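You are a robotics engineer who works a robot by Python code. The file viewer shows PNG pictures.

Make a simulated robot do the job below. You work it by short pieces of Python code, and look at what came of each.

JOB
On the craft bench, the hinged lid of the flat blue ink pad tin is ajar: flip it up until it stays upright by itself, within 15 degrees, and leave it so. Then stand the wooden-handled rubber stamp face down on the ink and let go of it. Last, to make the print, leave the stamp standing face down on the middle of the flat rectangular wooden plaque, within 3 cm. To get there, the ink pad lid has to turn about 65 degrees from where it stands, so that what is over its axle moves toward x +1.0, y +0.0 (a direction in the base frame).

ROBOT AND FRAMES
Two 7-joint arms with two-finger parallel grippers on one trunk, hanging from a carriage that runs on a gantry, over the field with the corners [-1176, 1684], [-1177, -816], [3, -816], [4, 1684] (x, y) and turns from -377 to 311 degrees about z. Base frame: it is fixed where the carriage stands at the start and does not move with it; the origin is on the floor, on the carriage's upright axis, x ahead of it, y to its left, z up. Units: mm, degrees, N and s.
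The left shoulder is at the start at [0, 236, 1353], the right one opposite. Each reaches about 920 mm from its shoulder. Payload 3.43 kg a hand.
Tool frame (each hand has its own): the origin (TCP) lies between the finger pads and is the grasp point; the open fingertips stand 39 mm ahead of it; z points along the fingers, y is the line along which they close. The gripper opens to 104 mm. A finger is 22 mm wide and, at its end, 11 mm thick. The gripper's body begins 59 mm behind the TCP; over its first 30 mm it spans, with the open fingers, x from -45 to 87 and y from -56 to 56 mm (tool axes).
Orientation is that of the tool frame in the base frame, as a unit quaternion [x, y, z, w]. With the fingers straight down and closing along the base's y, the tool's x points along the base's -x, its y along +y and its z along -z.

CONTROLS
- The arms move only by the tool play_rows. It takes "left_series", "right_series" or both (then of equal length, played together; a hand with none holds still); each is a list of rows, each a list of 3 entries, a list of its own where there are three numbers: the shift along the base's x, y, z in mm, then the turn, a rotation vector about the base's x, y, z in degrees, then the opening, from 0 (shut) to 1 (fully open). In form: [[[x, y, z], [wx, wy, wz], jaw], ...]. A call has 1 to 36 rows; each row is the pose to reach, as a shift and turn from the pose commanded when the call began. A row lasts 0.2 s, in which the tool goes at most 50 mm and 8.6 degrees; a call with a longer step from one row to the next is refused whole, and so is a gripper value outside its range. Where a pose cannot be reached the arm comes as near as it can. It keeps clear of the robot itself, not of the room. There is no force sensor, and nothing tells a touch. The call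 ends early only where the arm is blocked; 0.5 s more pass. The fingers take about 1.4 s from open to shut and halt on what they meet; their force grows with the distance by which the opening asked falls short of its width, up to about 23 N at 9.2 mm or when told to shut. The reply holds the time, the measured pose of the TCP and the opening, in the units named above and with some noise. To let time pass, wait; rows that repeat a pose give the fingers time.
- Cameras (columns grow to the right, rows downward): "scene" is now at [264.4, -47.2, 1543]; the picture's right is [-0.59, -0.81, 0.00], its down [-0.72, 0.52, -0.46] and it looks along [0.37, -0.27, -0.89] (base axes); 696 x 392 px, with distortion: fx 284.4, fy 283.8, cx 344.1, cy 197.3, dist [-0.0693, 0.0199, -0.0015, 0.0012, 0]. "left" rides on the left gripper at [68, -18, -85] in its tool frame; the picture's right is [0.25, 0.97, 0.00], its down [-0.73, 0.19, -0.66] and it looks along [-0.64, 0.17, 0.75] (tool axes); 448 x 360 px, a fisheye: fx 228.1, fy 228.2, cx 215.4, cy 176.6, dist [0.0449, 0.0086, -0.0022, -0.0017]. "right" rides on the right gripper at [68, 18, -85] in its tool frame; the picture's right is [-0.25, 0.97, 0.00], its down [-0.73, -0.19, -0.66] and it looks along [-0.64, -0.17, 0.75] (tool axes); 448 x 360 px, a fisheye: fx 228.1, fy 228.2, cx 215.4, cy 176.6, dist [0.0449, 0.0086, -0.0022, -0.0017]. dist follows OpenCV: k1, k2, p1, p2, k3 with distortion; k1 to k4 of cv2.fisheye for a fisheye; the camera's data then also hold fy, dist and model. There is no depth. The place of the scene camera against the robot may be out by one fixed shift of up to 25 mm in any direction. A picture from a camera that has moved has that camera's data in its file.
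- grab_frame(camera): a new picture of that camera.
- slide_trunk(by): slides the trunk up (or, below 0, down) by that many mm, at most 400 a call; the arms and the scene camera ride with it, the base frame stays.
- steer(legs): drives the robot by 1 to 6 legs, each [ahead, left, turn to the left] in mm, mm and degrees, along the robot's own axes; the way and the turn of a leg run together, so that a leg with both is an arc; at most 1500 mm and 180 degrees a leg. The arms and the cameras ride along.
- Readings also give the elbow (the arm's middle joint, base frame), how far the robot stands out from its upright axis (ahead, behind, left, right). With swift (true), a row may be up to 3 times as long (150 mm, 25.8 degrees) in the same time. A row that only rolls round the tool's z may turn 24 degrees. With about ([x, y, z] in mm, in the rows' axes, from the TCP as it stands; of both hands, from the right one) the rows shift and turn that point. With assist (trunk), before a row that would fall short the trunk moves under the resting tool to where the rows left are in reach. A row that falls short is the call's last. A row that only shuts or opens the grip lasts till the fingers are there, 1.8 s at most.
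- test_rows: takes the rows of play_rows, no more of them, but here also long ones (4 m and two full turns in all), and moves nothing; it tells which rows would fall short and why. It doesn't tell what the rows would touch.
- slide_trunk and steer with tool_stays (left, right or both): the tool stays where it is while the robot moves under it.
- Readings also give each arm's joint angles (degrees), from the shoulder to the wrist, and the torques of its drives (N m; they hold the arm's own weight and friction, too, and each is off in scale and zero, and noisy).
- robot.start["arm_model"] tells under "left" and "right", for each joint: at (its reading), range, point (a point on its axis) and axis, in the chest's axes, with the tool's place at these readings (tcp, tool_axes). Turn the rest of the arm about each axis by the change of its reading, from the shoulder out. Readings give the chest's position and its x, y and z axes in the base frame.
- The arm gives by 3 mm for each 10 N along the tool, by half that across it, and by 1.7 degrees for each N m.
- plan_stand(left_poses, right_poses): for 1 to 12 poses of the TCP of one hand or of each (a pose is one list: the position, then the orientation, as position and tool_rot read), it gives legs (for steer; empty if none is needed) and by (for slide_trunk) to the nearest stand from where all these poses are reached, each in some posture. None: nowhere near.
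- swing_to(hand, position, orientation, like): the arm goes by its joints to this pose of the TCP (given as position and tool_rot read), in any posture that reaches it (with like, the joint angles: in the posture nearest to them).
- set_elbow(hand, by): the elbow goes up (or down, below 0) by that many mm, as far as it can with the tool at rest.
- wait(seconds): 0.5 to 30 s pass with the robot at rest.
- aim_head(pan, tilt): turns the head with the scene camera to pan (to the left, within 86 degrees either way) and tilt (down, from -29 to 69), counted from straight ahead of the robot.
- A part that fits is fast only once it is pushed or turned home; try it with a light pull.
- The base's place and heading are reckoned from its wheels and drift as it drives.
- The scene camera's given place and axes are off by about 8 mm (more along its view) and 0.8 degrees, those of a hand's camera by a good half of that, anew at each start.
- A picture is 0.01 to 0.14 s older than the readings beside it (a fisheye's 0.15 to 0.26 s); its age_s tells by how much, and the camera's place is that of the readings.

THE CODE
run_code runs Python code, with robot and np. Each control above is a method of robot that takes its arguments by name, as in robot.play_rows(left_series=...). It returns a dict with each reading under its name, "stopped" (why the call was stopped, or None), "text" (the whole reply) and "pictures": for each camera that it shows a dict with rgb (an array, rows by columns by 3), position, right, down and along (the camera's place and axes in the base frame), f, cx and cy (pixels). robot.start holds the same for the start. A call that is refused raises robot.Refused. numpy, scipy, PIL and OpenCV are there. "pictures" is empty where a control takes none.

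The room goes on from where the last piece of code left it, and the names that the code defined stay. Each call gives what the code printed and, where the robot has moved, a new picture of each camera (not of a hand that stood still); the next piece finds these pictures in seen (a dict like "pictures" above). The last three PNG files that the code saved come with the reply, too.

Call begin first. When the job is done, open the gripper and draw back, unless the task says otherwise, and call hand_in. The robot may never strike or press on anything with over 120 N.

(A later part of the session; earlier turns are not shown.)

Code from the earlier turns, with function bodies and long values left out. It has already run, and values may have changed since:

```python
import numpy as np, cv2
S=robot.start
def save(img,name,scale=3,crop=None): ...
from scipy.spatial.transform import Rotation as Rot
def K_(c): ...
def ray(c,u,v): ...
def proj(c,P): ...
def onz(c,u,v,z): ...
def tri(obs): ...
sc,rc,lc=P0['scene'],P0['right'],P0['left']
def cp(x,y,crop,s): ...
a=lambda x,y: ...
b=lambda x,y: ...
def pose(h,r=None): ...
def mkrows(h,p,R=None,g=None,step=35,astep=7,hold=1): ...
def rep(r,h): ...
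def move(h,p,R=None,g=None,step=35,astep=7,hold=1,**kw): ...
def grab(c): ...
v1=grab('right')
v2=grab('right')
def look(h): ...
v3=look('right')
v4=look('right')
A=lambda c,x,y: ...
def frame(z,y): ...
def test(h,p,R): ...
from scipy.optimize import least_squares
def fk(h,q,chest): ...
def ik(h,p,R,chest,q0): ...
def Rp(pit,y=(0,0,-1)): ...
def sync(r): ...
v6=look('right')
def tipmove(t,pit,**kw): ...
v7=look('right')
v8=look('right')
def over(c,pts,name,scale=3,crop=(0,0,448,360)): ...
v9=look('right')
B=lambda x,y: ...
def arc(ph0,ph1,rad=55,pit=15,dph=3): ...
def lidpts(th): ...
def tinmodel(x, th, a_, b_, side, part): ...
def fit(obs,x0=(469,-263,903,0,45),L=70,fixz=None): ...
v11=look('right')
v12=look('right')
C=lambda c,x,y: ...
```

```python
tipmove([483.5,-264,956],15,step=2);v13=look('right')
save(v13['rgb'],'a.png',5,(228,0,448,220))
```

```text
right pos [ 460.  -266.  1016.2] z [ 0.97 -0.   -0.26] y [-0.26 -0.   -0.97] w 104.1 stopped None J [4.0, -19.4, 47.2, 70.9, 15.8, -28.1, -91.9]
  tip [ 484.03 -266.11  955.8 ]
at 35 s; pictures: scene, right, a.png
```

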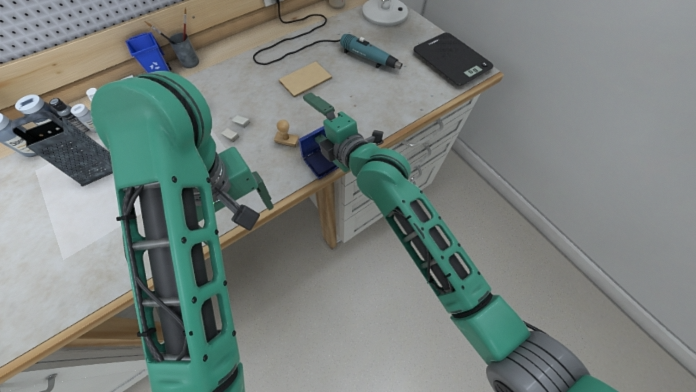

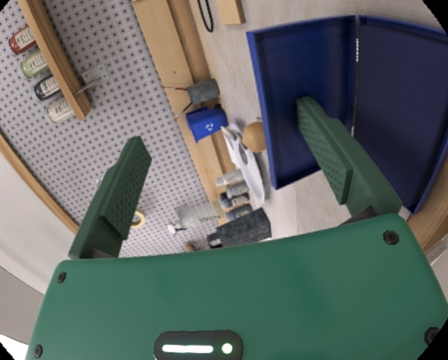

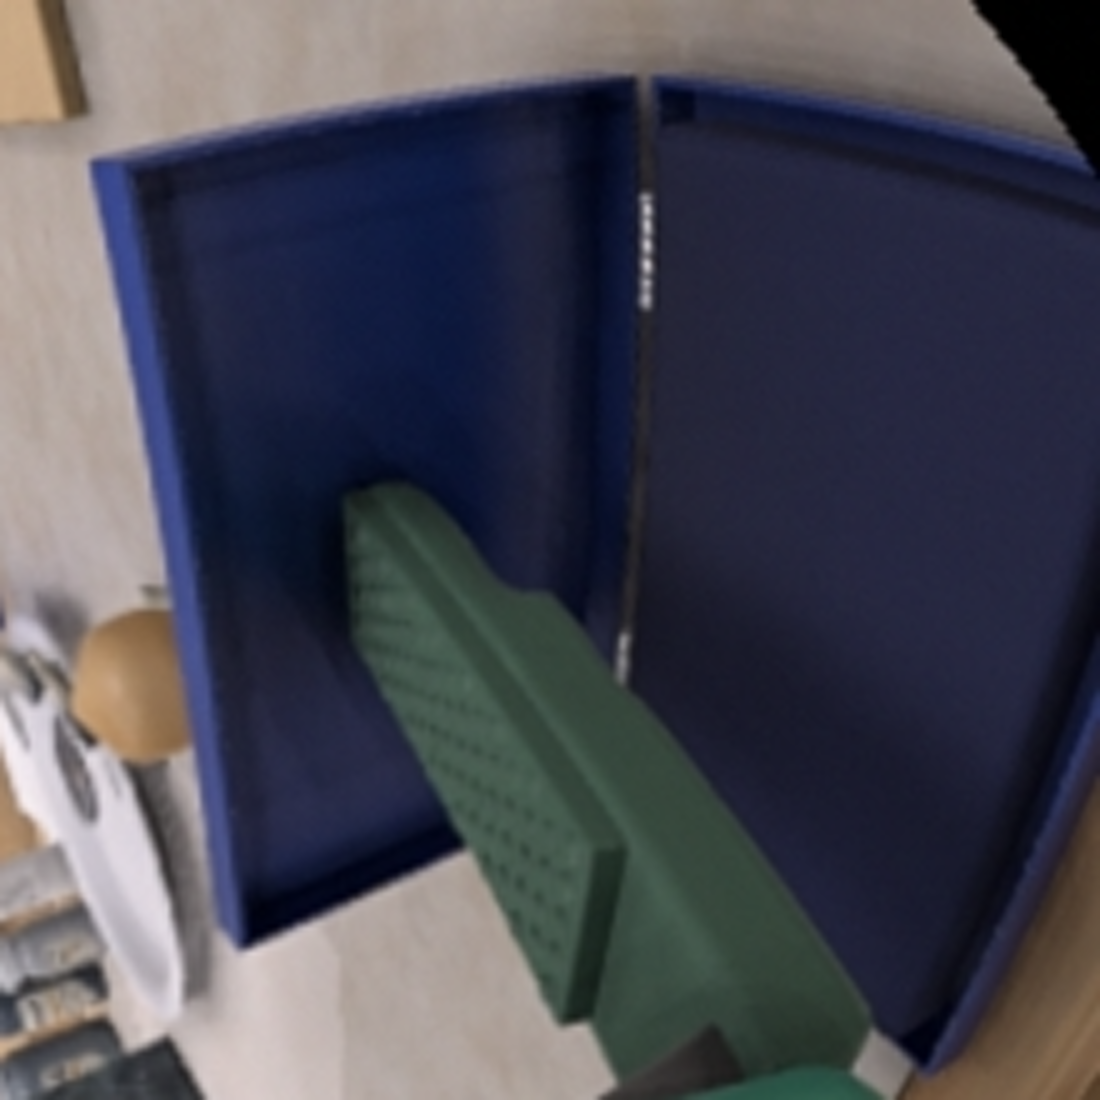

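```python
C=lambda c,x,y:(c,*cp(x,y,(228,0),5))
print(fit([(C(v13,127,162),(70,0,-1,'lid')),(C(v13,91,160),(70,7.5,-1,'lid')),(C(v13,242,951),(70,0,1,'lid')),(C(v13,220,926),(70,7.5,1,'lid')),(C(v13,928,1080),(70,0,1,'b')),(C(v13,645,77),(0,0,-1,'b'))]))
tipmove([450,-264,957],15,step=6,hold=0)
tipmove([400,-270,975],15,step=20);v14=look('right')
save(v14['rgb'],'a.png',5,(180,0,400,220))
```

```text
(array([ 484.66, -261.29,  905.97,    0.43,   90.08]), np.float64(0.8936361595927735))
right pos [ 426.4 -263.1 1018. ] z [ 0.97 -0.   -0.26] y [-0.26 -0.   -0.97] w 104.1 stopped None J [4.1, -26.8, 48.5, 77.6, 16.0, -28.7, -91.8]
  tip [ 450.43 -263.21  957.6 ]
right pos [ 377.2 -270.3 1035.3] z [ 0.97 -0.   -0.26] y [-0.26 -0.   -0.97] w 104.1 stopped None J [5.8, -37.5, 50.6, 88.5, 19.6, -31.7, -93.8]
  tip [ 401.23 -270.41  974.9 ]
at 39 s; pictures: scene, right, a.png
```

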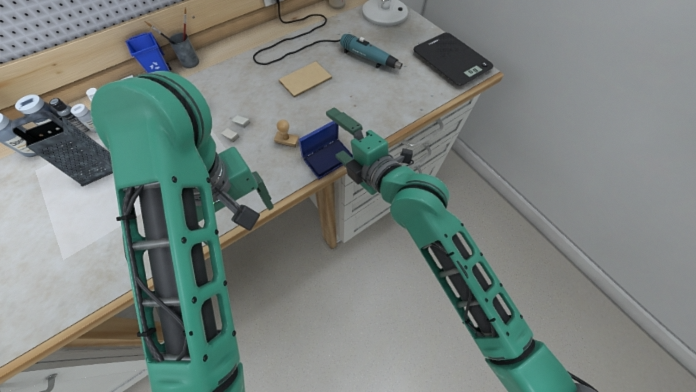

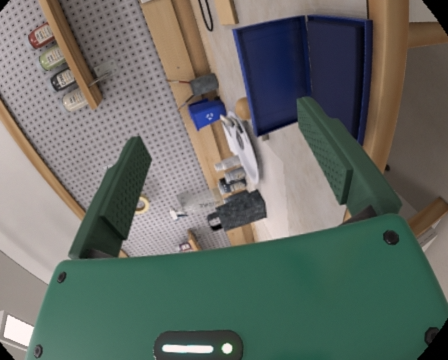

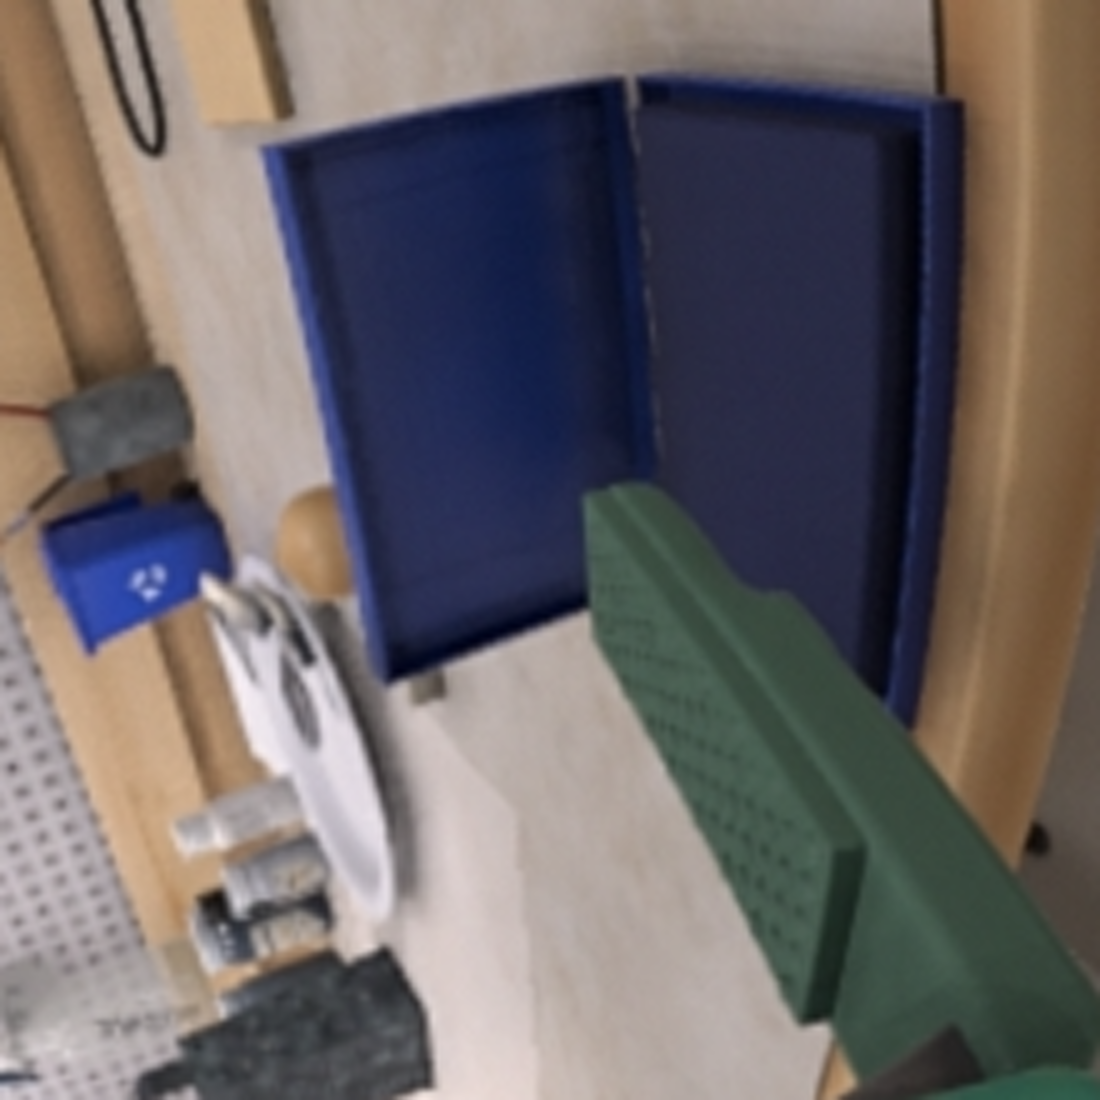

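```python
B14=lambda x,y:(v14,*cp(x,y,(180,0),5))
print(fit([(B14(279,148),(70,0,-1,'lid')),(B14(262,147),(70,7.5,-1,'lid')),(B14(386,686),(70,0,1,'lid')),(B14(927,97),(70,0,-1,'b')),(B14(963,100),(70,10,-1,'b')),(B14(630,77),(0,0,-1,'b'))]))
move('right',[300,-280,1120],Rp(30))
def Rd(yaw): return Rot.from_euler('z',yaw,degrees=True)*Rot.from_quat([0,1,0,0])
keys=[([557,-207,958],-48),([557,-207,1080],-48),([449,-261,1080],0),([449,-261,970],0),([737,-374,1080],0),([737,-374,965],0)]
print(robot.plan_stand(right_poses=[p+Rd(y).as_quat().tolist() for p,y in keys]))
def ikw(h,p,R,stand,q0):
    x,y,hd,zc=stand;Rc=Rot.from_euler('z',hd,degrees=True)
    return ik(h,Rc.inv().apply(np.array(p,float)-[x,y,zc]),Rc.inv()*R,np.zeros(3),q0)
for stand in((-10,0,30,1353),(-10,-100,30,1353),(-10,-50,40,1353)):
  for q0 in([5,0,60,50,120,150,110],[5,0,40,70,50,-140,0]):
    print(stand,q0)
    for p,y in keys:
        q,e,mg=ikw('right',p,Rd(y),stand,q0);print('   ',q.round(),round(e,1),round(mg))
```

```text
(array([ 484.59, -261.6 ,  905.66,    0.06,   91.33]), np.float64(1.1895073002689287))
right pos [ 298.7 -280.2 1121.3] z [ 0.87 -0.   -0.5 ] y [-0.5   0.   -0.87] w 104.1 stopped None J [8.7, -51.9, 65.2, 104.9, 27.5, -68.8, -79.8]
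{'stopped': None, 'text': 'legs: [[179.1, -149.1, 0.0], [0.0, 0.0, 60.0]]\nby: 100.0', 'legs': [[179.1, -149.1, 0.0], [0.0, 0.0, 60.0]], 'by': 100.0, 'pictures': {}}
(-10, 0, 30, 1353) [5, 0, 60, 50, 120, 150, 110]
    [ 30.  -5.  30.  88. 120. 148. 167.] 0.0 5
    [ 30. -21.  80.  59. 106. 164. 153.] 0.0 0
    [ 39. -54.  91.  82. 106. 164.  96.] 0.0 0
    [ 39. -25.  33. 108. 112. 157. 102.] 0.0 7
    [ 45.  48.  17.  43. 127. 139. 112.] 0.0 25
    [ 45.  46.  12.  36. 141. 116. 126.] 0.0 23
(-10, 0, 30, 1353) [5, 0, 40, 70, 50, -140, 0]
    [  30.  -12.   43.   79.   56. -143.  104.] 0.0 21
    [  30.  -21.   80.   59.   74. -164.  122.] 0.0 0
    [  39.  -54.   91.   81.   74. -164.   65.] 0.0 0
    [  39.  -34.   48.   99.   61. -149.   52.] 0.0 15
    [  45.   46.   24.   38.   52. -137.   36.] 0.0 27
    [  45.   45.   16.   33.   38. -115.   23.] 0.0 31
(-10, -100, 30, 1353) [5, 0, 60, 50, 120, 150, 110]
    [ 18.  18. -13. 110. 112. 157. 172.] 1.8 0
    [ 18. -18.  78.  58. 106. 164. 166.] 0.0 0
    [ 23. -54.  90.  82. 106. 164. 113.] 0.0 0
    [ 23. -25.  32. 109. 111. 158. 119.] 0.0 6
    [ 36.  42.  20.  49. 122. 145. 116.] 0.0 19
    [ 36.  39.  16.  43. 138. 121. 132.] 0.0 26
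(-10, -100, 30, 1353) [5, 0, 40, 70, 50, -140, 0]
    [  18.  -10.   43.   77.   56. -142.  116.] 0.0 22
    [  18.  -18.   78.   58.   74. -164.  134.] 0.0 0
    [  23.  -54.   91.   82.   74. -164.   82.] 0.0 0
    [  23.  -35.   48.   99.   61. -149.   68.] 0.0 15
    [  36.   39.   29.   42.   56. -142.   49.] 0.0 22
    [  36.   37.   21.   39.   41. -120.   35.] 0.0 37
(-10, -50, 40, 1353) [5, 0, 60, 50, 120, 150, 110]
    [ 37. -11.  30.  95. 117. 151. 169.] 0.0 3
    [ 37. -32.  86.  65. 106. 164. 157.] 0.0 0
    [ 46. -63.  89.  93. 106. 164. 100.] 0.0 0
    [ 46. -32.  33. 115. 113. 156. 108.] 0.0 8
    [ 54.  36.  23.  55. 116. 152. 103.] 0.0 12
    [ 54.  32.  20.  49. 136. 126. 122.] 0.0 28
(-10, -50, 40, 1353) [5, 0, 40, 70, 50, -140, 0]
    [  37.  -19.   46.   85.   57. -145.  109.] 0.0 19
    [  37.  -32.   86.   65.   74. -164.  126.] 0.0 0
    [  46.  -63.   89.   93.   74. -164.   69.] 0.0 0
    [  46.  -41.   47.  107.   60. -148.   54.] 0.0 16
    [  54.   33.   33.   46.   60. -148.   46.] 0.0 16
    [  54.   30.   24.   45.   44. -125.   30.] 0.0 39
at 40 s; pictures: scene, right
```

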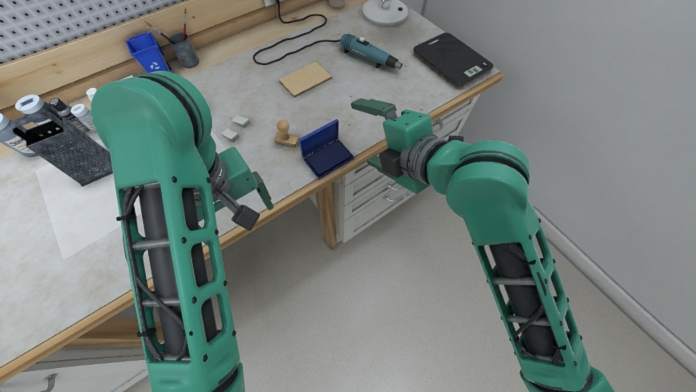

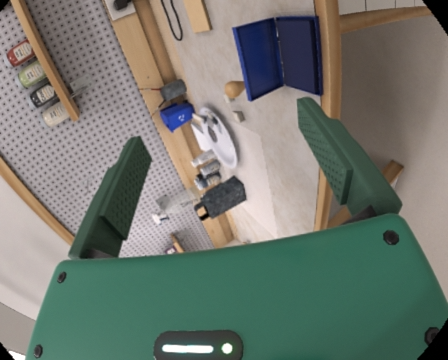

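```python
r=robot.slide_trunk(by=70);sync(r);rep(r,'right');print(r['chest position'],r['trunk travel left (down, up)'])
p=[350,-290,1130]
print(test('right',p,Rp(90-1e-3,(-1,0,0))))
move('right',p,Rp(90-1e-3,(-1,0,0)))
print(test('right',p,Rd(0)))
```

```text
right pos [ 300.6 -280.1 1191.4] z [ 0.87 -0.   -0.5 ] y [-0.5   0.   -0.87] w 104.1 stopped None J [8.6, -52.9, 67.2, 103.8, 27.3, -68.6, -79.8]
[-179.7, 0.9, 1398.5] [-574.0, 66.0]
every row is in reach
right pos [ 350.7 -289.8 1131.3] z [-0.  0. -1.] y [-1. -0.  0.] w 104.1 stopped None J [6.2, 0.3, 83.0, 26.5, 56.0, -142.2, -40.3]
every row is in reach
at 44 s; pictures: scene, right, left
```

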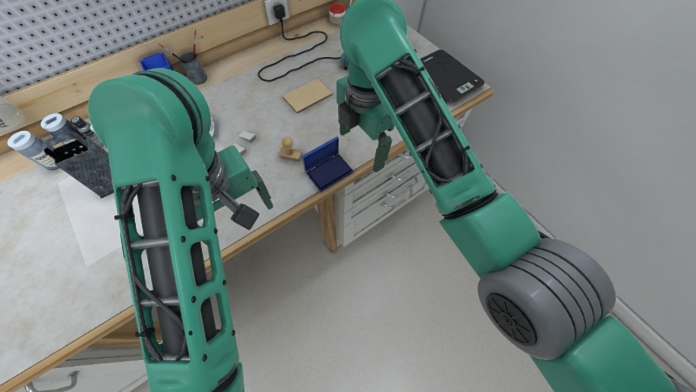

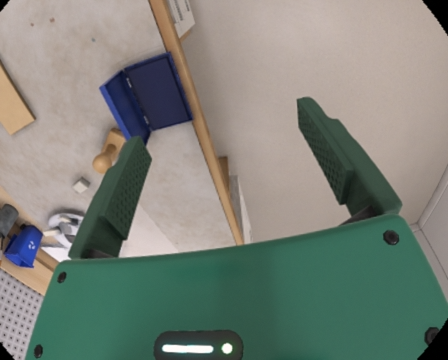

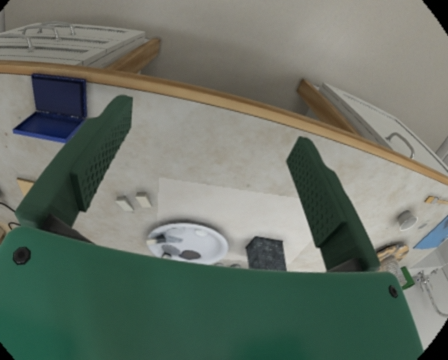

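```python
move('right',[350,-290,1130],Rd(-30),astep=8)
r=robot.steer(legs=[[160,-100,0],[0,0,30]]);sync(r);print(r['text'])
```

```text
right pos [ 350.3 -289.7 1130.9] z [ 0.01  0.   -1.  ] y [0.5  0.87 0.  ] w 104.1 stopped None J [6.0, 0.6, 91.1, 16.7, 52.9, -138.4, 77.1]
time_s: 50.7
left_position: [435.7, 144.8, 1159.9]
left_tool_rot: [-0.257, 0.966, 0.0, 0.001]
left_gripper_width: 104.0
left_joint angles: [-25.9, 19.8, 58.3, 39.7, 107.0, 162.6, 132.9]
left_joint torques: [-0.64, 21.57, 22.69, 7.19, -0.2, 0.01, -0.09]
left_elbow: [86.7, 119.9, 1233.0]
right_position: [586.3, -89.2, 1130.9]
right_tool_rot: [0.003, 1.0, 0.002, 0.002]
right_gripper_width: 104.1
right_joint angles: [6.0, 0.5, 91.2, 16.8, 52.9, -138.4, 77.0]
right_joint torques: [0.37, 18.0, 17.41, 9.94, -0.03, 0.12, -0.09]
right_elbow: [244.4, -238.9, 1264.1]
trunk travel left (down, up): [-555.0, 85.0]
robot x, y, heading: [-18.4, -98.8, 29.9]
stands out: [592.0, 95.0, 331.0, 355.0]
chest position: [-18.6, -98.4, 1380.5]
chest axes: [[0.8678, 0.4968, 0.0], [-0.4968, 0.8678, 0.0], [0.0, 0.0, 1.0]]
head pan, tilt: [-36.2, 62.6]
at 51 s; pictures: scene, right, left
```

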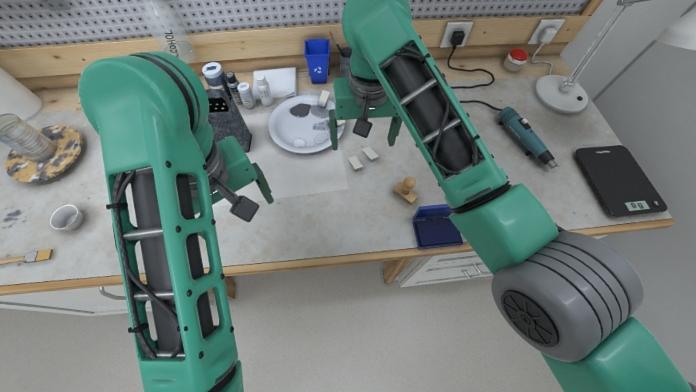

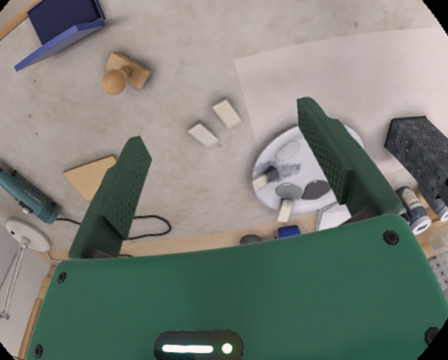

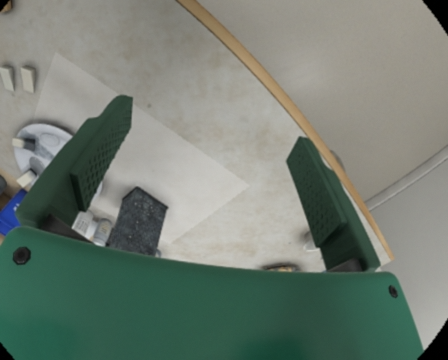

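```python
w0=look('right')
move('right',[700,-350,1060],Rd(0));w1=look('right')
move('right',[560,-290,1060],Rd(0));w2=look('right')
move('right',[450,-262,1055],Rd(0));w3=look('right')
save(w1['rgb'],'a.png',3);save(w2['rgb'],'b.png',3);save(w3['rgb'],'c.png',3)
```

```text
right pos [ 698.  -349.8 1059.7] z [ 0.  0. -1.] y [-0.  1.  0.] w 104.1 stopped None J [34.2, 21.3, 61.5, 17.8, 44.0, -125.3, 39.4]
right pos [ 558.4 -290.7 1062.5] z [ 0. -0. -1.] y [-0.  1. -0.] w 104.1 stopped None J [28.1, -28.4, 96.3, 38.2, 49.8, -134.4, 51.4]
right pos [ 449.6 -263.2 1055. ] z [ 0. -0. -1.] y [-0.  1. -0.] w 104.1 stopped None J [23.1, -60.8, 96.1, 73.1, 52.8, -138.7, 59.5]
at 59 s; pictures: scene, right, a.png, b.png, c.png
```

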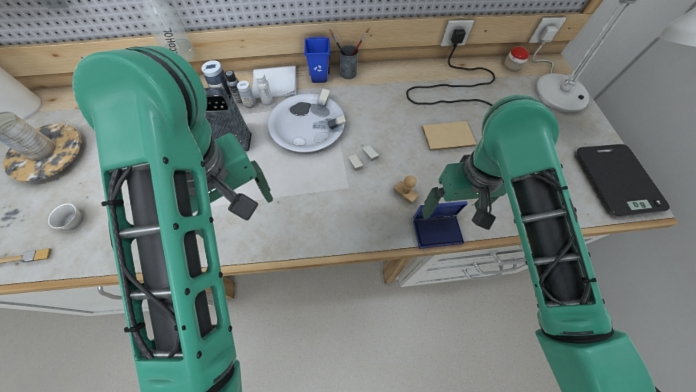

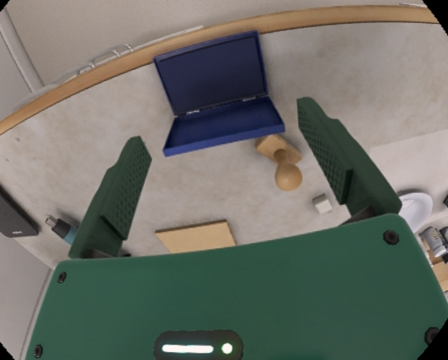

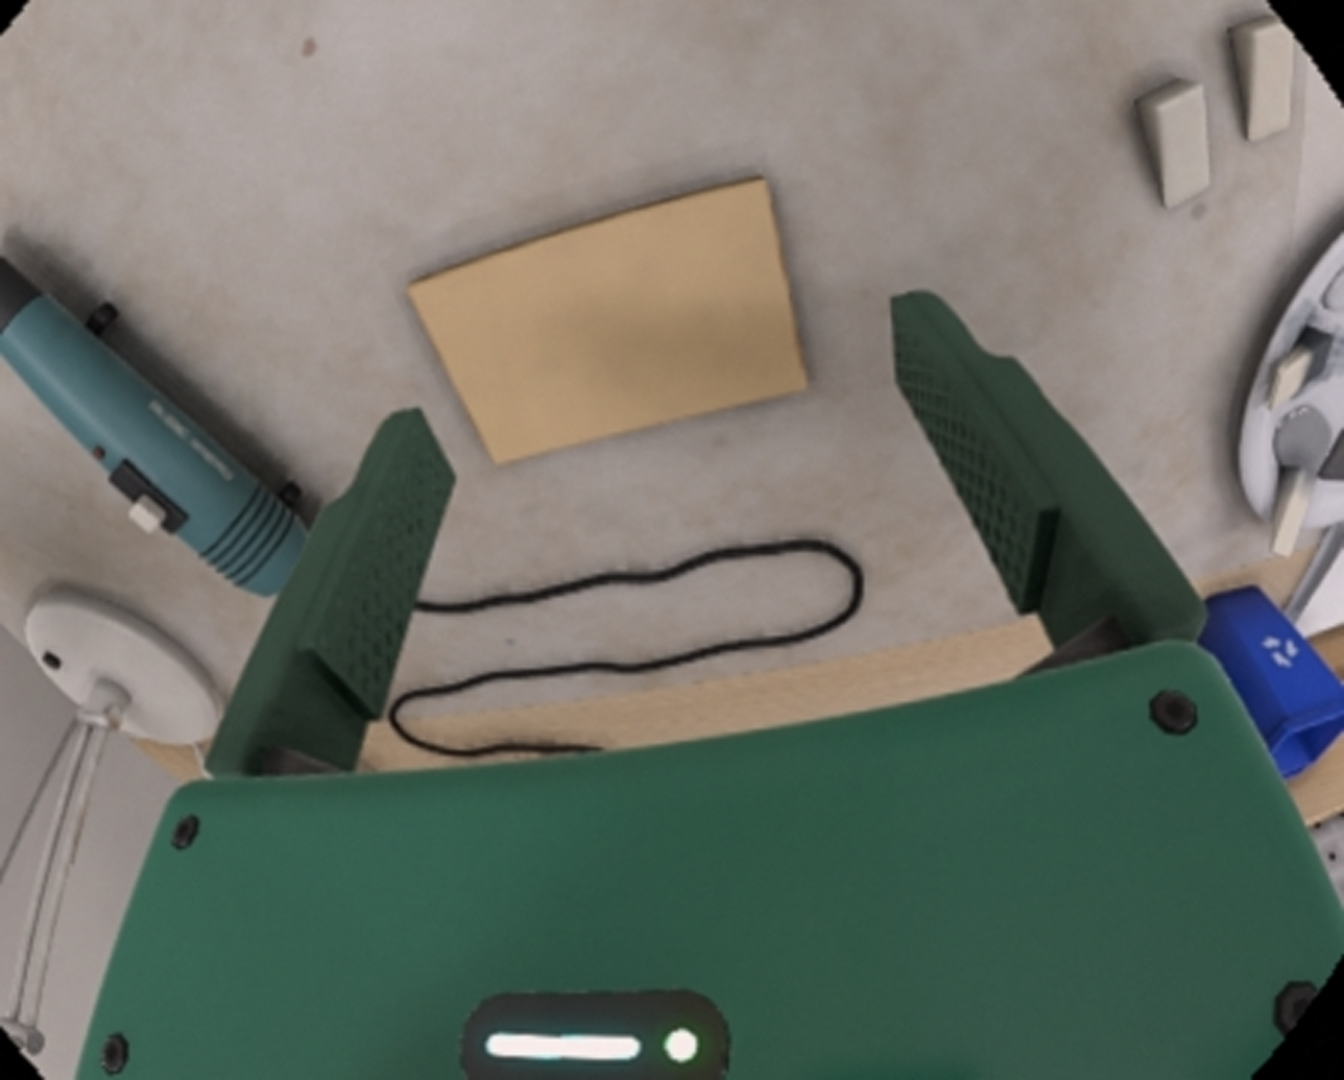

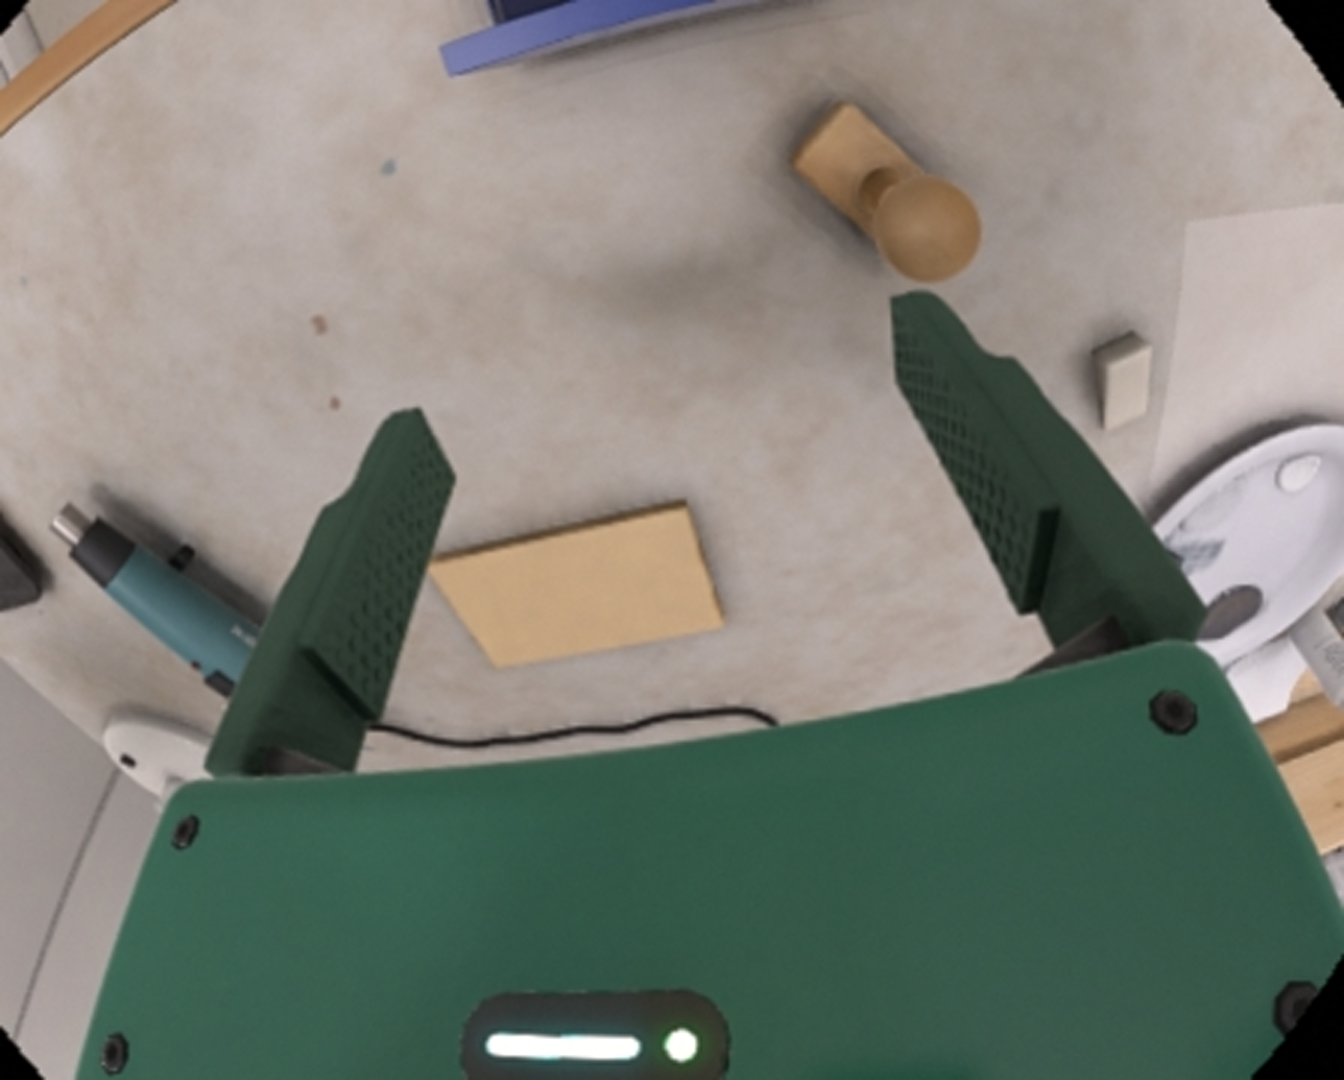

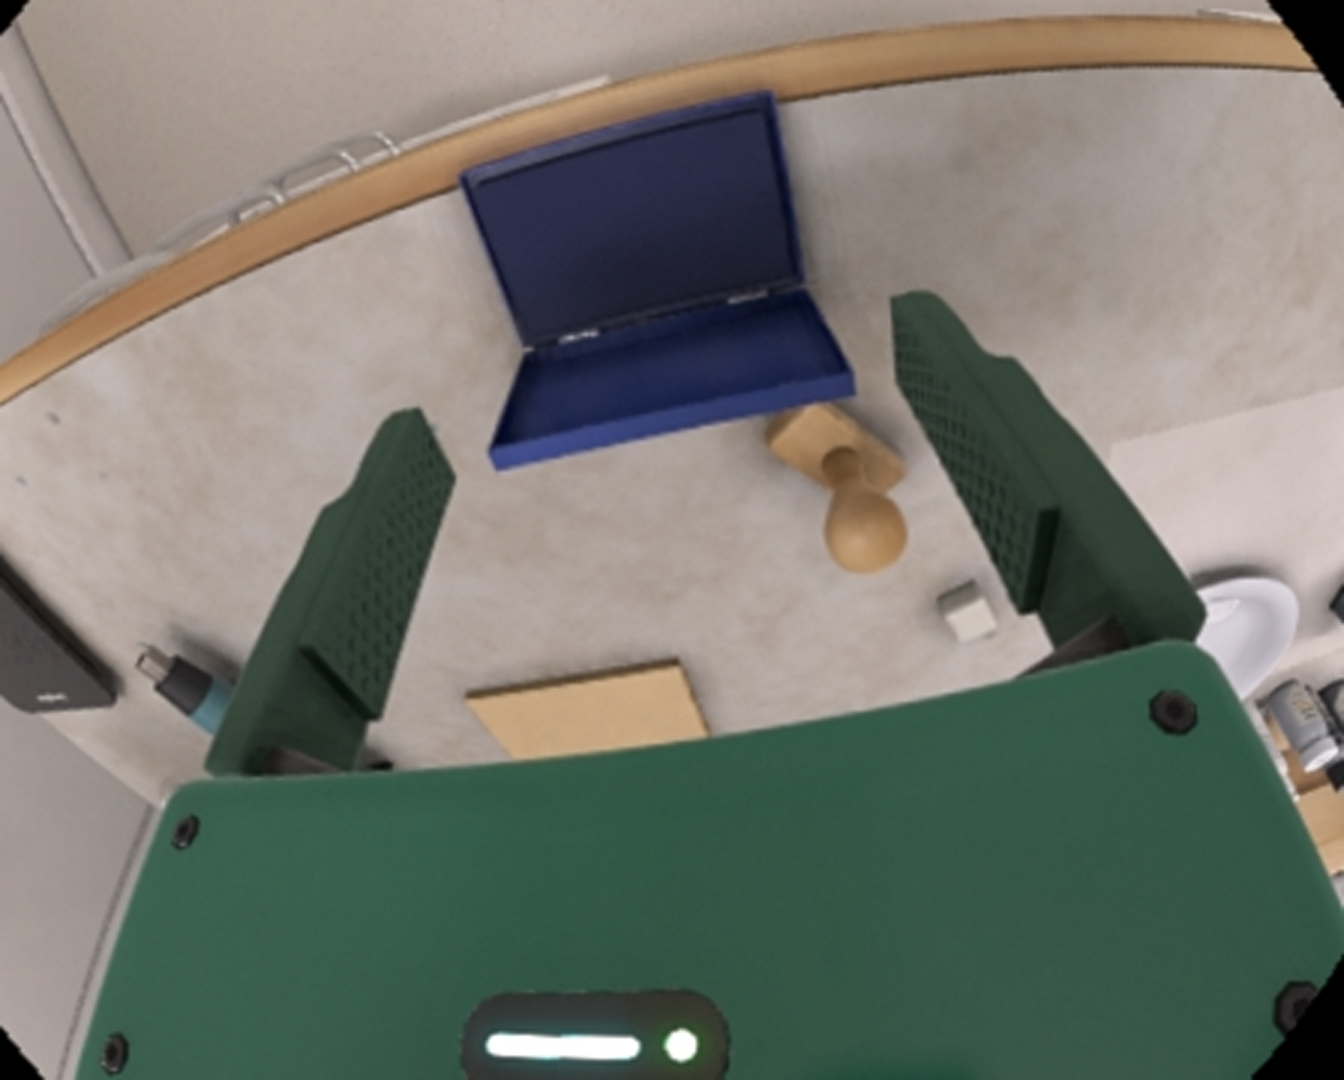

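```python
pl=[tri([A(w1,765,180),A(w2,686,505),A(w3,679,664)]),tri([A(w1,806,388),A(w2,723,626)]),tri([A(w1,498,464),A(w2,498,668)]),tri([A(w1,408,289),A(w2,428,567),A(w3,467,698)])]
for x in pl: print(x)
PL=np.mean([x[0] for x in pl],0);print('plaque',PL)
print('spots',tri([A(w1,309,47),A(w2,335,403)]),tri([A(w2,388,166),A(w3,433,428)]))
print('tin',fit([(A(w3,489,450),(70,0,-1,'lid')),(A(w3,497,471),(70,7.5,-1,'lid')),(A(w3,853,373),(70,0,1,'lid')),(A(w3,855,395),(70,7.5,1,'lid')),(A(w3,459,176),(70,0,-1,'b')),(A(w3,772,92),(70,0,1,'b')),(A(w3,526,348),(0,0,-1,'b')),(A(w3,806,285),(0,0,1,'b')),(A(w2,440,48),(70,0,-1,'lid')),(A(w2,451,77),(70,7.5,-1,'lid'))],x0=(484,-261,905,0,90)))
print('knob',tri([A(w2,927,228),A(w3,866,531),(w0,114,82)]))
move('right',[557,-207,1050],Rd(-48),g=0.7);w4=look('right')
save(w4['rgb'],'a.png',6,(140,20,320,200));save(w0['rgb'],'b.png',10,(85,35,165,110))
```

```text
(array([ 691.8, -305.3,  894.2]), [0.9, 0.7, 1.6])
(array([ 781.2, -302.4,  895. ]), [0.4, 0.4])
(array([ 785.9, -441.3,  895.8]), [0.5, 0.5])
(array([ 698.2, -446.2,  892.9]), [1.1, 1.8, 0.9])
plaque [ 739.28 -373.8   894.48]
spots (array([ 597. , -446.2,  890.1]), [0.8, 0.8]) (array([ 509.9, -376.7,  888.5]), [0.4, 0.4])
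tin (array([ 480.57, -265.73,  898.5 ,   -0.12,   90.42]), np.float64(1.0831763478983305))
knob (array([ 559.7, -206.5,  952.4]), [1.1, 0.9, 0.3])
right pos [ 555.4 -206.4 1051.6] z [ 0. -0. -1.] y [ 0.74  0.67 -0.  ] w 72.8 stopped None J [17.8, -25.8, 93.8, 37.0, 48.7, -132.7, 108.8]
at 61 s; pictures: scene, right, a.png, b.png
```

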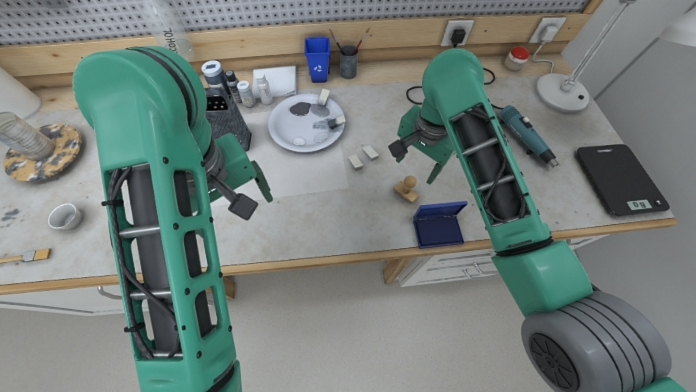

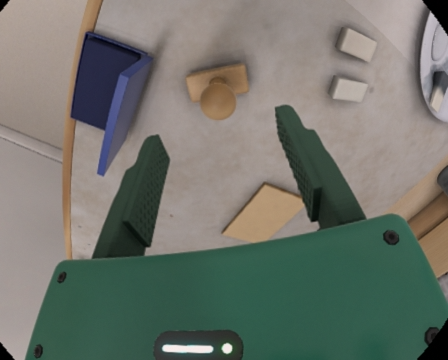

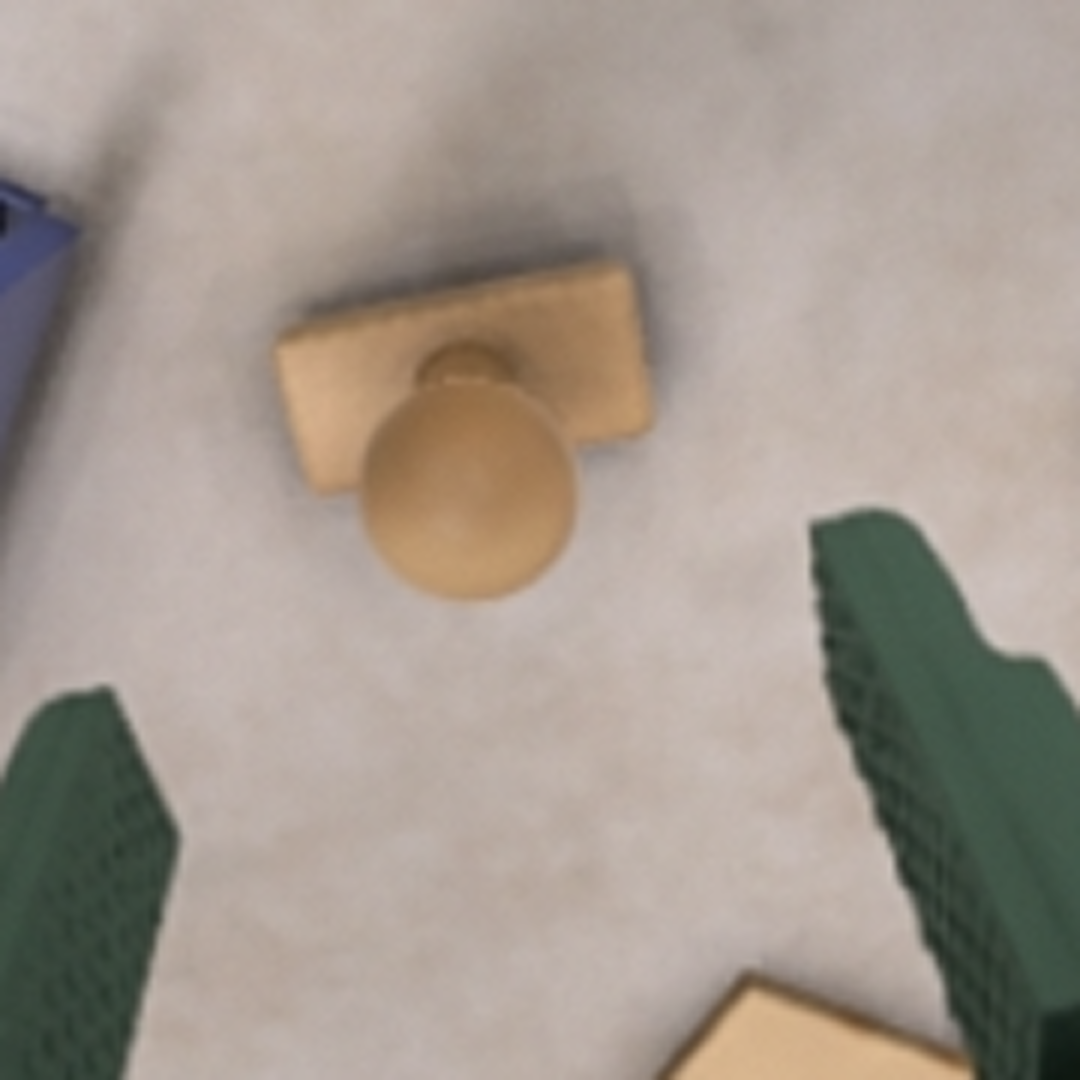

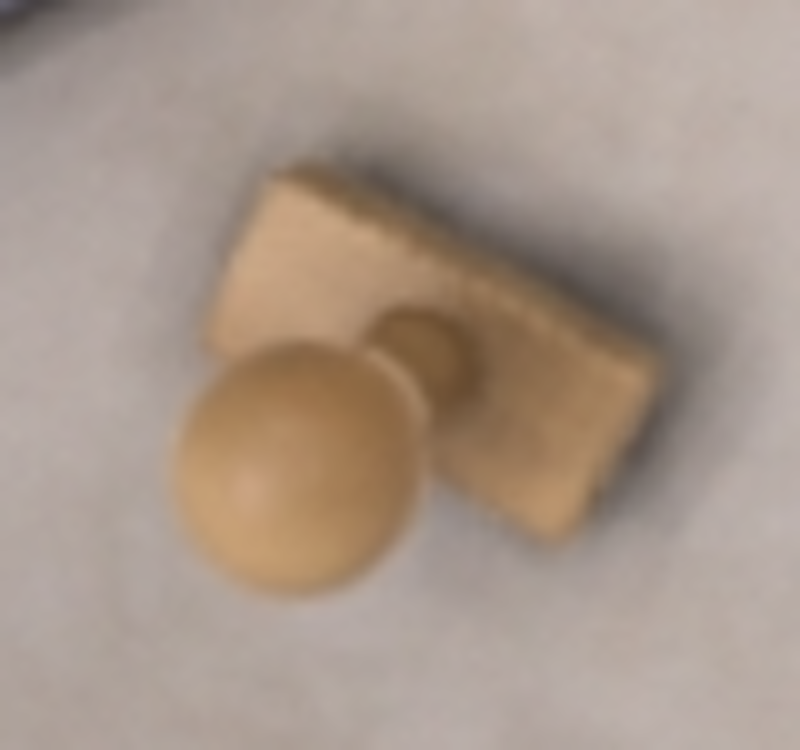

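```python
D=lambda x,y:(w4,*cp(x,y,(140,20),6)); E=lambda x,y:(w0,*cp(x,y,(85,35),10))
kn=[A(w2,927,228),A(w3,866,531),E(298,470),D(470,490)]
print('knob',tri(kn))
cs=[[D(277,350),E(275,180),A(w2,849,108)],[D(630,268),E(660,375),A(w3,905,474)],[D(652,430),E(560,548)],[D(315,497),E(207,345),A(w2,793,166),A(w3,768,445)]]
cc=np.array([tri(c)[0] for c in cs]);print([tri(c) for c in cs],cc.mean(0))
ax=(cc[1]+cc[2]-cc[0]-cc[3])/2;print('long',np.linalg.norm(ax),np.degrees(np.arctan2(ax[1],ax[0])),'short',np.linalg.norm((cc[2]+cc[3]-cc[0]-cc[1])/2))
o,d1=ray(*D(362,490));o,d2=ray(*D(578,490));print('knob dia',np.linalg.norm(d1-d2)*np.linalg.norm(tri(kn)[0]-o))
# bundle adjustment of the camera mount
stand={id(c):0 for c in(rc,v1,v2,v3,v4)};stand.update({id(c):1 for c in(v6,v7,v8,v9)});stand.update({id(c):2 for c in(w0,w1,w2,w3,w4)})
tracks=[kn+[A(v2,908,622),A(v3,860,316)]]+cs+[
 [A(v1,537,652),A(v2,453,505),A(v3,379,248),A(w2,388,166),A(w3,433,428)],
 [A(v3,336,454),A(v4,243,216),A(v2,406,654),A(w1,309,47),A(w2,335,403)],
 [A(v3,657,545),A(v4,630,321),A(w1,765,180),A(w2,686,505),A(w3,679,664),(w4,*cp(757,985,(140,20),6))],
 [A(v3,696,651),A(v4,685,488),A(w1,806,388),A(w2,723,626)],
 [A(v1,565,543),A(v2,444,269),A(v6,752,38),A(v7,789,50),A(v8,737,66),B(431,174)],
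 [A(v1,565,524),A(v2,446,254),A(v6,772,36),A(v7,817,47),A(v8,774,60),B(514,160)],
 [A(v1,886,481),A(v2,860,168),A(v6,804,302),A(v7,839,381),A(v8,806,457),B(523,979)],
 [A(v1,881,462),A(v2,852,152),A(v6,820,299),A(v7,859,379),A(v8,831,454),B(575,976)],
 [A(v1,566,458),A(v2,464,202),A(v6,849,26),A(v7,920,31),A(v8,902,38),B(808,121)],
 [A(v1,620,602),A(v2,538,409),A(v3,461,107),B(416,102)]]
def corr(c,x,so=None):
    M=np.stack([c['right'],c['down'],c['along']],1);c2=dict(c)
    c2['position']=c['position']+M@x[:3]+(0 if so is None else so);M2=M@Rot.from_rotvec(x[3:6],degrees=True).as_matrix()
    c2['right'],c2['down'],c2['along']=M2.T;return c2
def res(x):
    so={0:np.r_[x[6:8],0],1:np.r_[x[8:10],0],2:np.zeros(3)};P=x[10:].reshape(-1,3);out=[]
    for t,p in zip(tracks,P):
        for c,u,v in t: out+=list((proj(corr(c,x,so[stand[id(c)]]),p)[0]-[u,v])/0.8)
    return np.r_[out,x[:3]/3,x[3:6]/0.35,x[6:10]/5]
s=least_squares(res,np.r_[np.zeros(10),np.concatenate([tri(t)[0] for t in tracks])],loss='soft_l1')
XC=s.x[:6];print(s.x[:10],np.std(s.fun));print(s.x[10:].reshape(-1,3))
```

```text
knob (array([ 559.6, -207.2,  953.3]), [1.3, 1.3, 1.6, 2.9])
[(array([ 528.4, -214.7,  910.6]), [2.5, 2.5, 0.8]), (array([ 574.7, -177.5,  903.1]), [1.9, 2.8, 1.1]), (array([ 596.8, -205.7,  888.8]), [1.4, 1.4]), (array([ 545.3, -236.6,  906.9]), [3.6, 2.2, 1.5, 1.3])] [ 561.3  -208.62  902.35]
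long 60.94630833774923 34.85022849912153 short 32.99624978690759
knob dia 30.210815316204215
[-4.03  1.02 -8.59 -0.38  0.2  -0.22  0.58 -0.44 -2.89 -0.16] 0.6592412960799882
[[ 555.65 -208.44  960.18]
 [ 524.53 -216.68  916.08]
 [ 570.68 -178.36  910.38]
 [ 587.85 -200.15  914.86]
 [ 541.68 -238.56  913.38]
 [ 505.6  -377.15  901.04]
 [ 593.65 -448.67  899.03]
 [ 687.49 -307.65  903.8 ]
 [ 775.25 -304.8   905.92]
 [ 400.43 -321.1   946.09]
 [ 398.33 -321.16  938.5 ]
 [ 400.19 -212.28  945.78]
 [ 397.41 -212.08  938.96]
 [ 391.76 -321.37  908.13]
 [ 464.09 -321.2   916.47]]
at 61 s; pictures: none, as the robot has not moved
```

```python
camT=dict(v8);camT.update(position=np.array([68,18,-85.]))
Rt=Rp(15)  # camera axes in tool frame from a start picture
Rs=Rot.from_quat(S['right_tool_rot']).inv()
camT.update(position=Rs.apply(rc['position']-np.array(S['right_position'])),right=Rs.apply(rc['right']),down=Rs.apply(rc['down']),along=Rs.apply(rc['along']))
print({k:camT[k] for k in('position','right','down','along')})
for c,pp,RR in((w4,)+pose('right'),):
    print(RR.inv().apply(c['position']-pp),RR.inv().apply(c['along']))
def ony(c,u,v,y):
    o,d=ray(c,u,v);return o+d*(y-o[1])/d[1]
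fobs=[((302,650),-52.05),((367,719),-52.05),((1040,510),52.05),((1023,612),52.05),((419,408),-52.05),((456,477),-52.05),((892,298),52.05),((897,378),52.05)]
for nm,x in(('raw',np.zeros(6)),('BA',XC)):
    print(nm)
    for (u,v),y in fobs: print('  ',ony(corr(camT,x),*cp(u,v,(0,0),3),y))
    for (u,v),y in(((108,686),-36.4),((181,838),-36.4),((811,524),36.4),((827,685),36.4)): print('  ',ony(corr(camT,x),*cp(u,v,(140,20),6),y))
save(w1['rgb'],'a.png',7,(60,125,170,265));save(w3['rgb'],'b.png',7,(285,85,405,225))
```

```text
{'position': array([ 68.6,  17.8, -84.6]), 'right': array([-0.25,  0.97,  0.  ]), 'down': array([-0.73, -0.19, -0.66]), 'along': array([-0.64, -0.17,  0.75])}
[ 66.48  18.13 -84.39] [-0.64 -0.16  0.75]
raw
   [  8.28 -52.05 -24.89]
   [-10.94 -52.05 -24.52]
   [ 10.22  52.05 -26.  ]
   [ -8.58  52.05 -26.35]
   [  7.18 -52.05  46.24]
   [-13.62 -52.05  46.76]
   [10.44 52.05 39.17]
   [-8.18 52.05 39.48]
   [  7.78 -36.4   40.02]
   [-13.57 -36.4   40.42]
   [13.06 36.4  28.85]
   [-5.8  36.4  31.21]
BA
   [ 15.41 -52.05 -34.6 ]
   [ -3.26 -52.05 -34.28]
   [ 11.62  52.05 -29.34]
   [ -8.26  52.05 -30.03]
   [ 14.   -52.05  33.84]
   [ -6.18 -52.05  34.42]
   [11.22 52.05 40.84]
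   [-8.54 52.05 40.67]
   [ 15.33 -36.4   26.58]
   [ -5.18 -36.4   27.08]
   [10.55 36.4  36.74]
   [-10.46  36.4   38.6 ]
at 61 s; pictures: a.png, b.png
```

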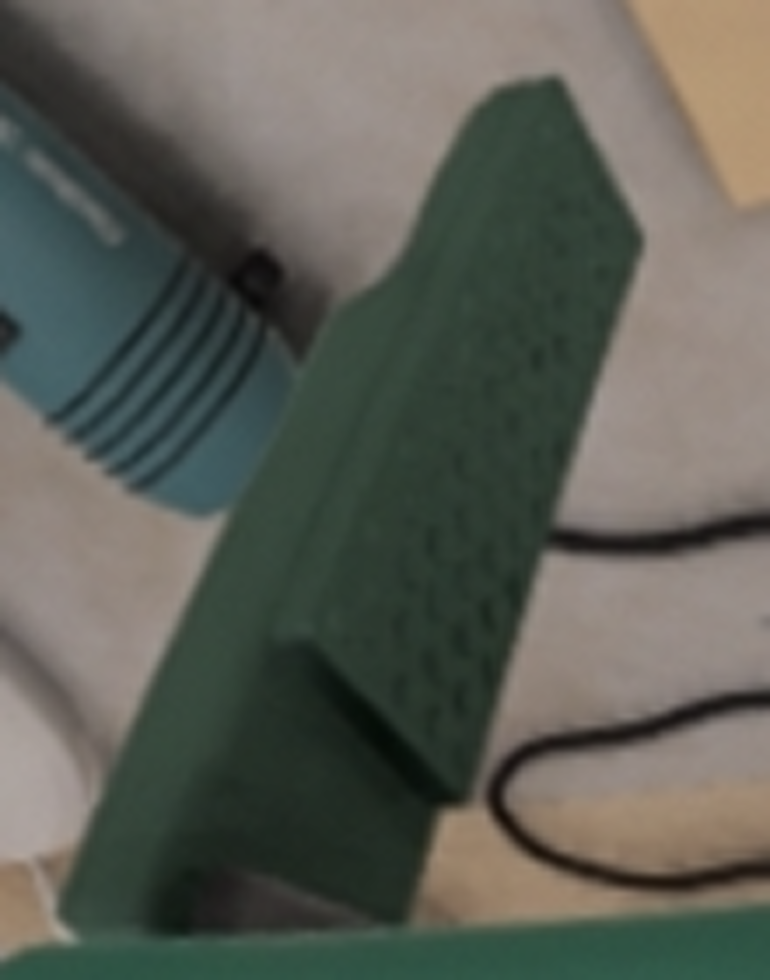

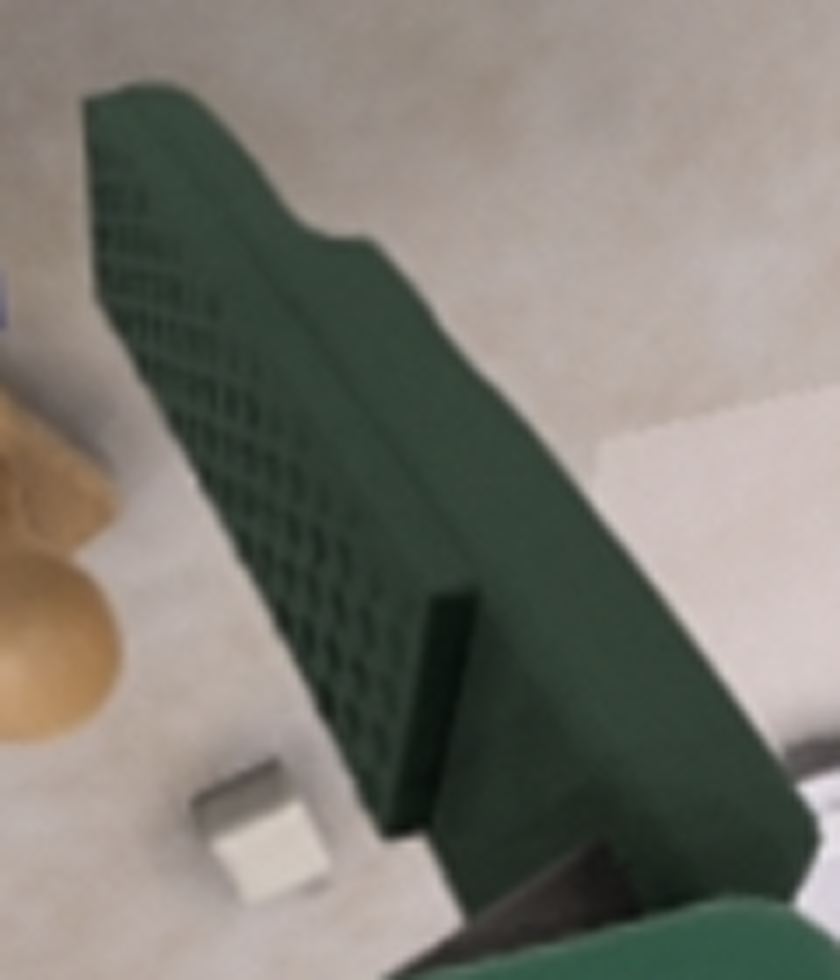

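```python
move('right',[557,-208,1005],Rd(-51),step=15);w5=look('right')
move('right',[557,-208,966],Rd(-51),step=10);w6=look('right')
p,Rm=pose('right')
over(w6,[p+Rm.apply([0,0,z]) for z in(0,10,20,39,55,70)],'a.png',5,(110,50,350,290))
save(w5['rgb'],'b.png',5,(110,50,350,290))
```

```text
right pos [ 555.4 -207.9 1003.9] z [-0. -0. -1.] y [ 0.78  0.63 -0.  ] w 72.8 stopped None J [18.0, -26.1, 88.4, 38.0, 43.8, -125.0, 106.8]
right pos [ 556.5 -209.4  967.5] z [-0. -0. -1.] y [ 0.78  0.63 -0.  ] w 72.8 stopped None J [18.1, -24.9, 83.4, 37.9, 40.3, -118.9, 103.2]
at 65 s; pictures: scene, right, a.png, b.png
```

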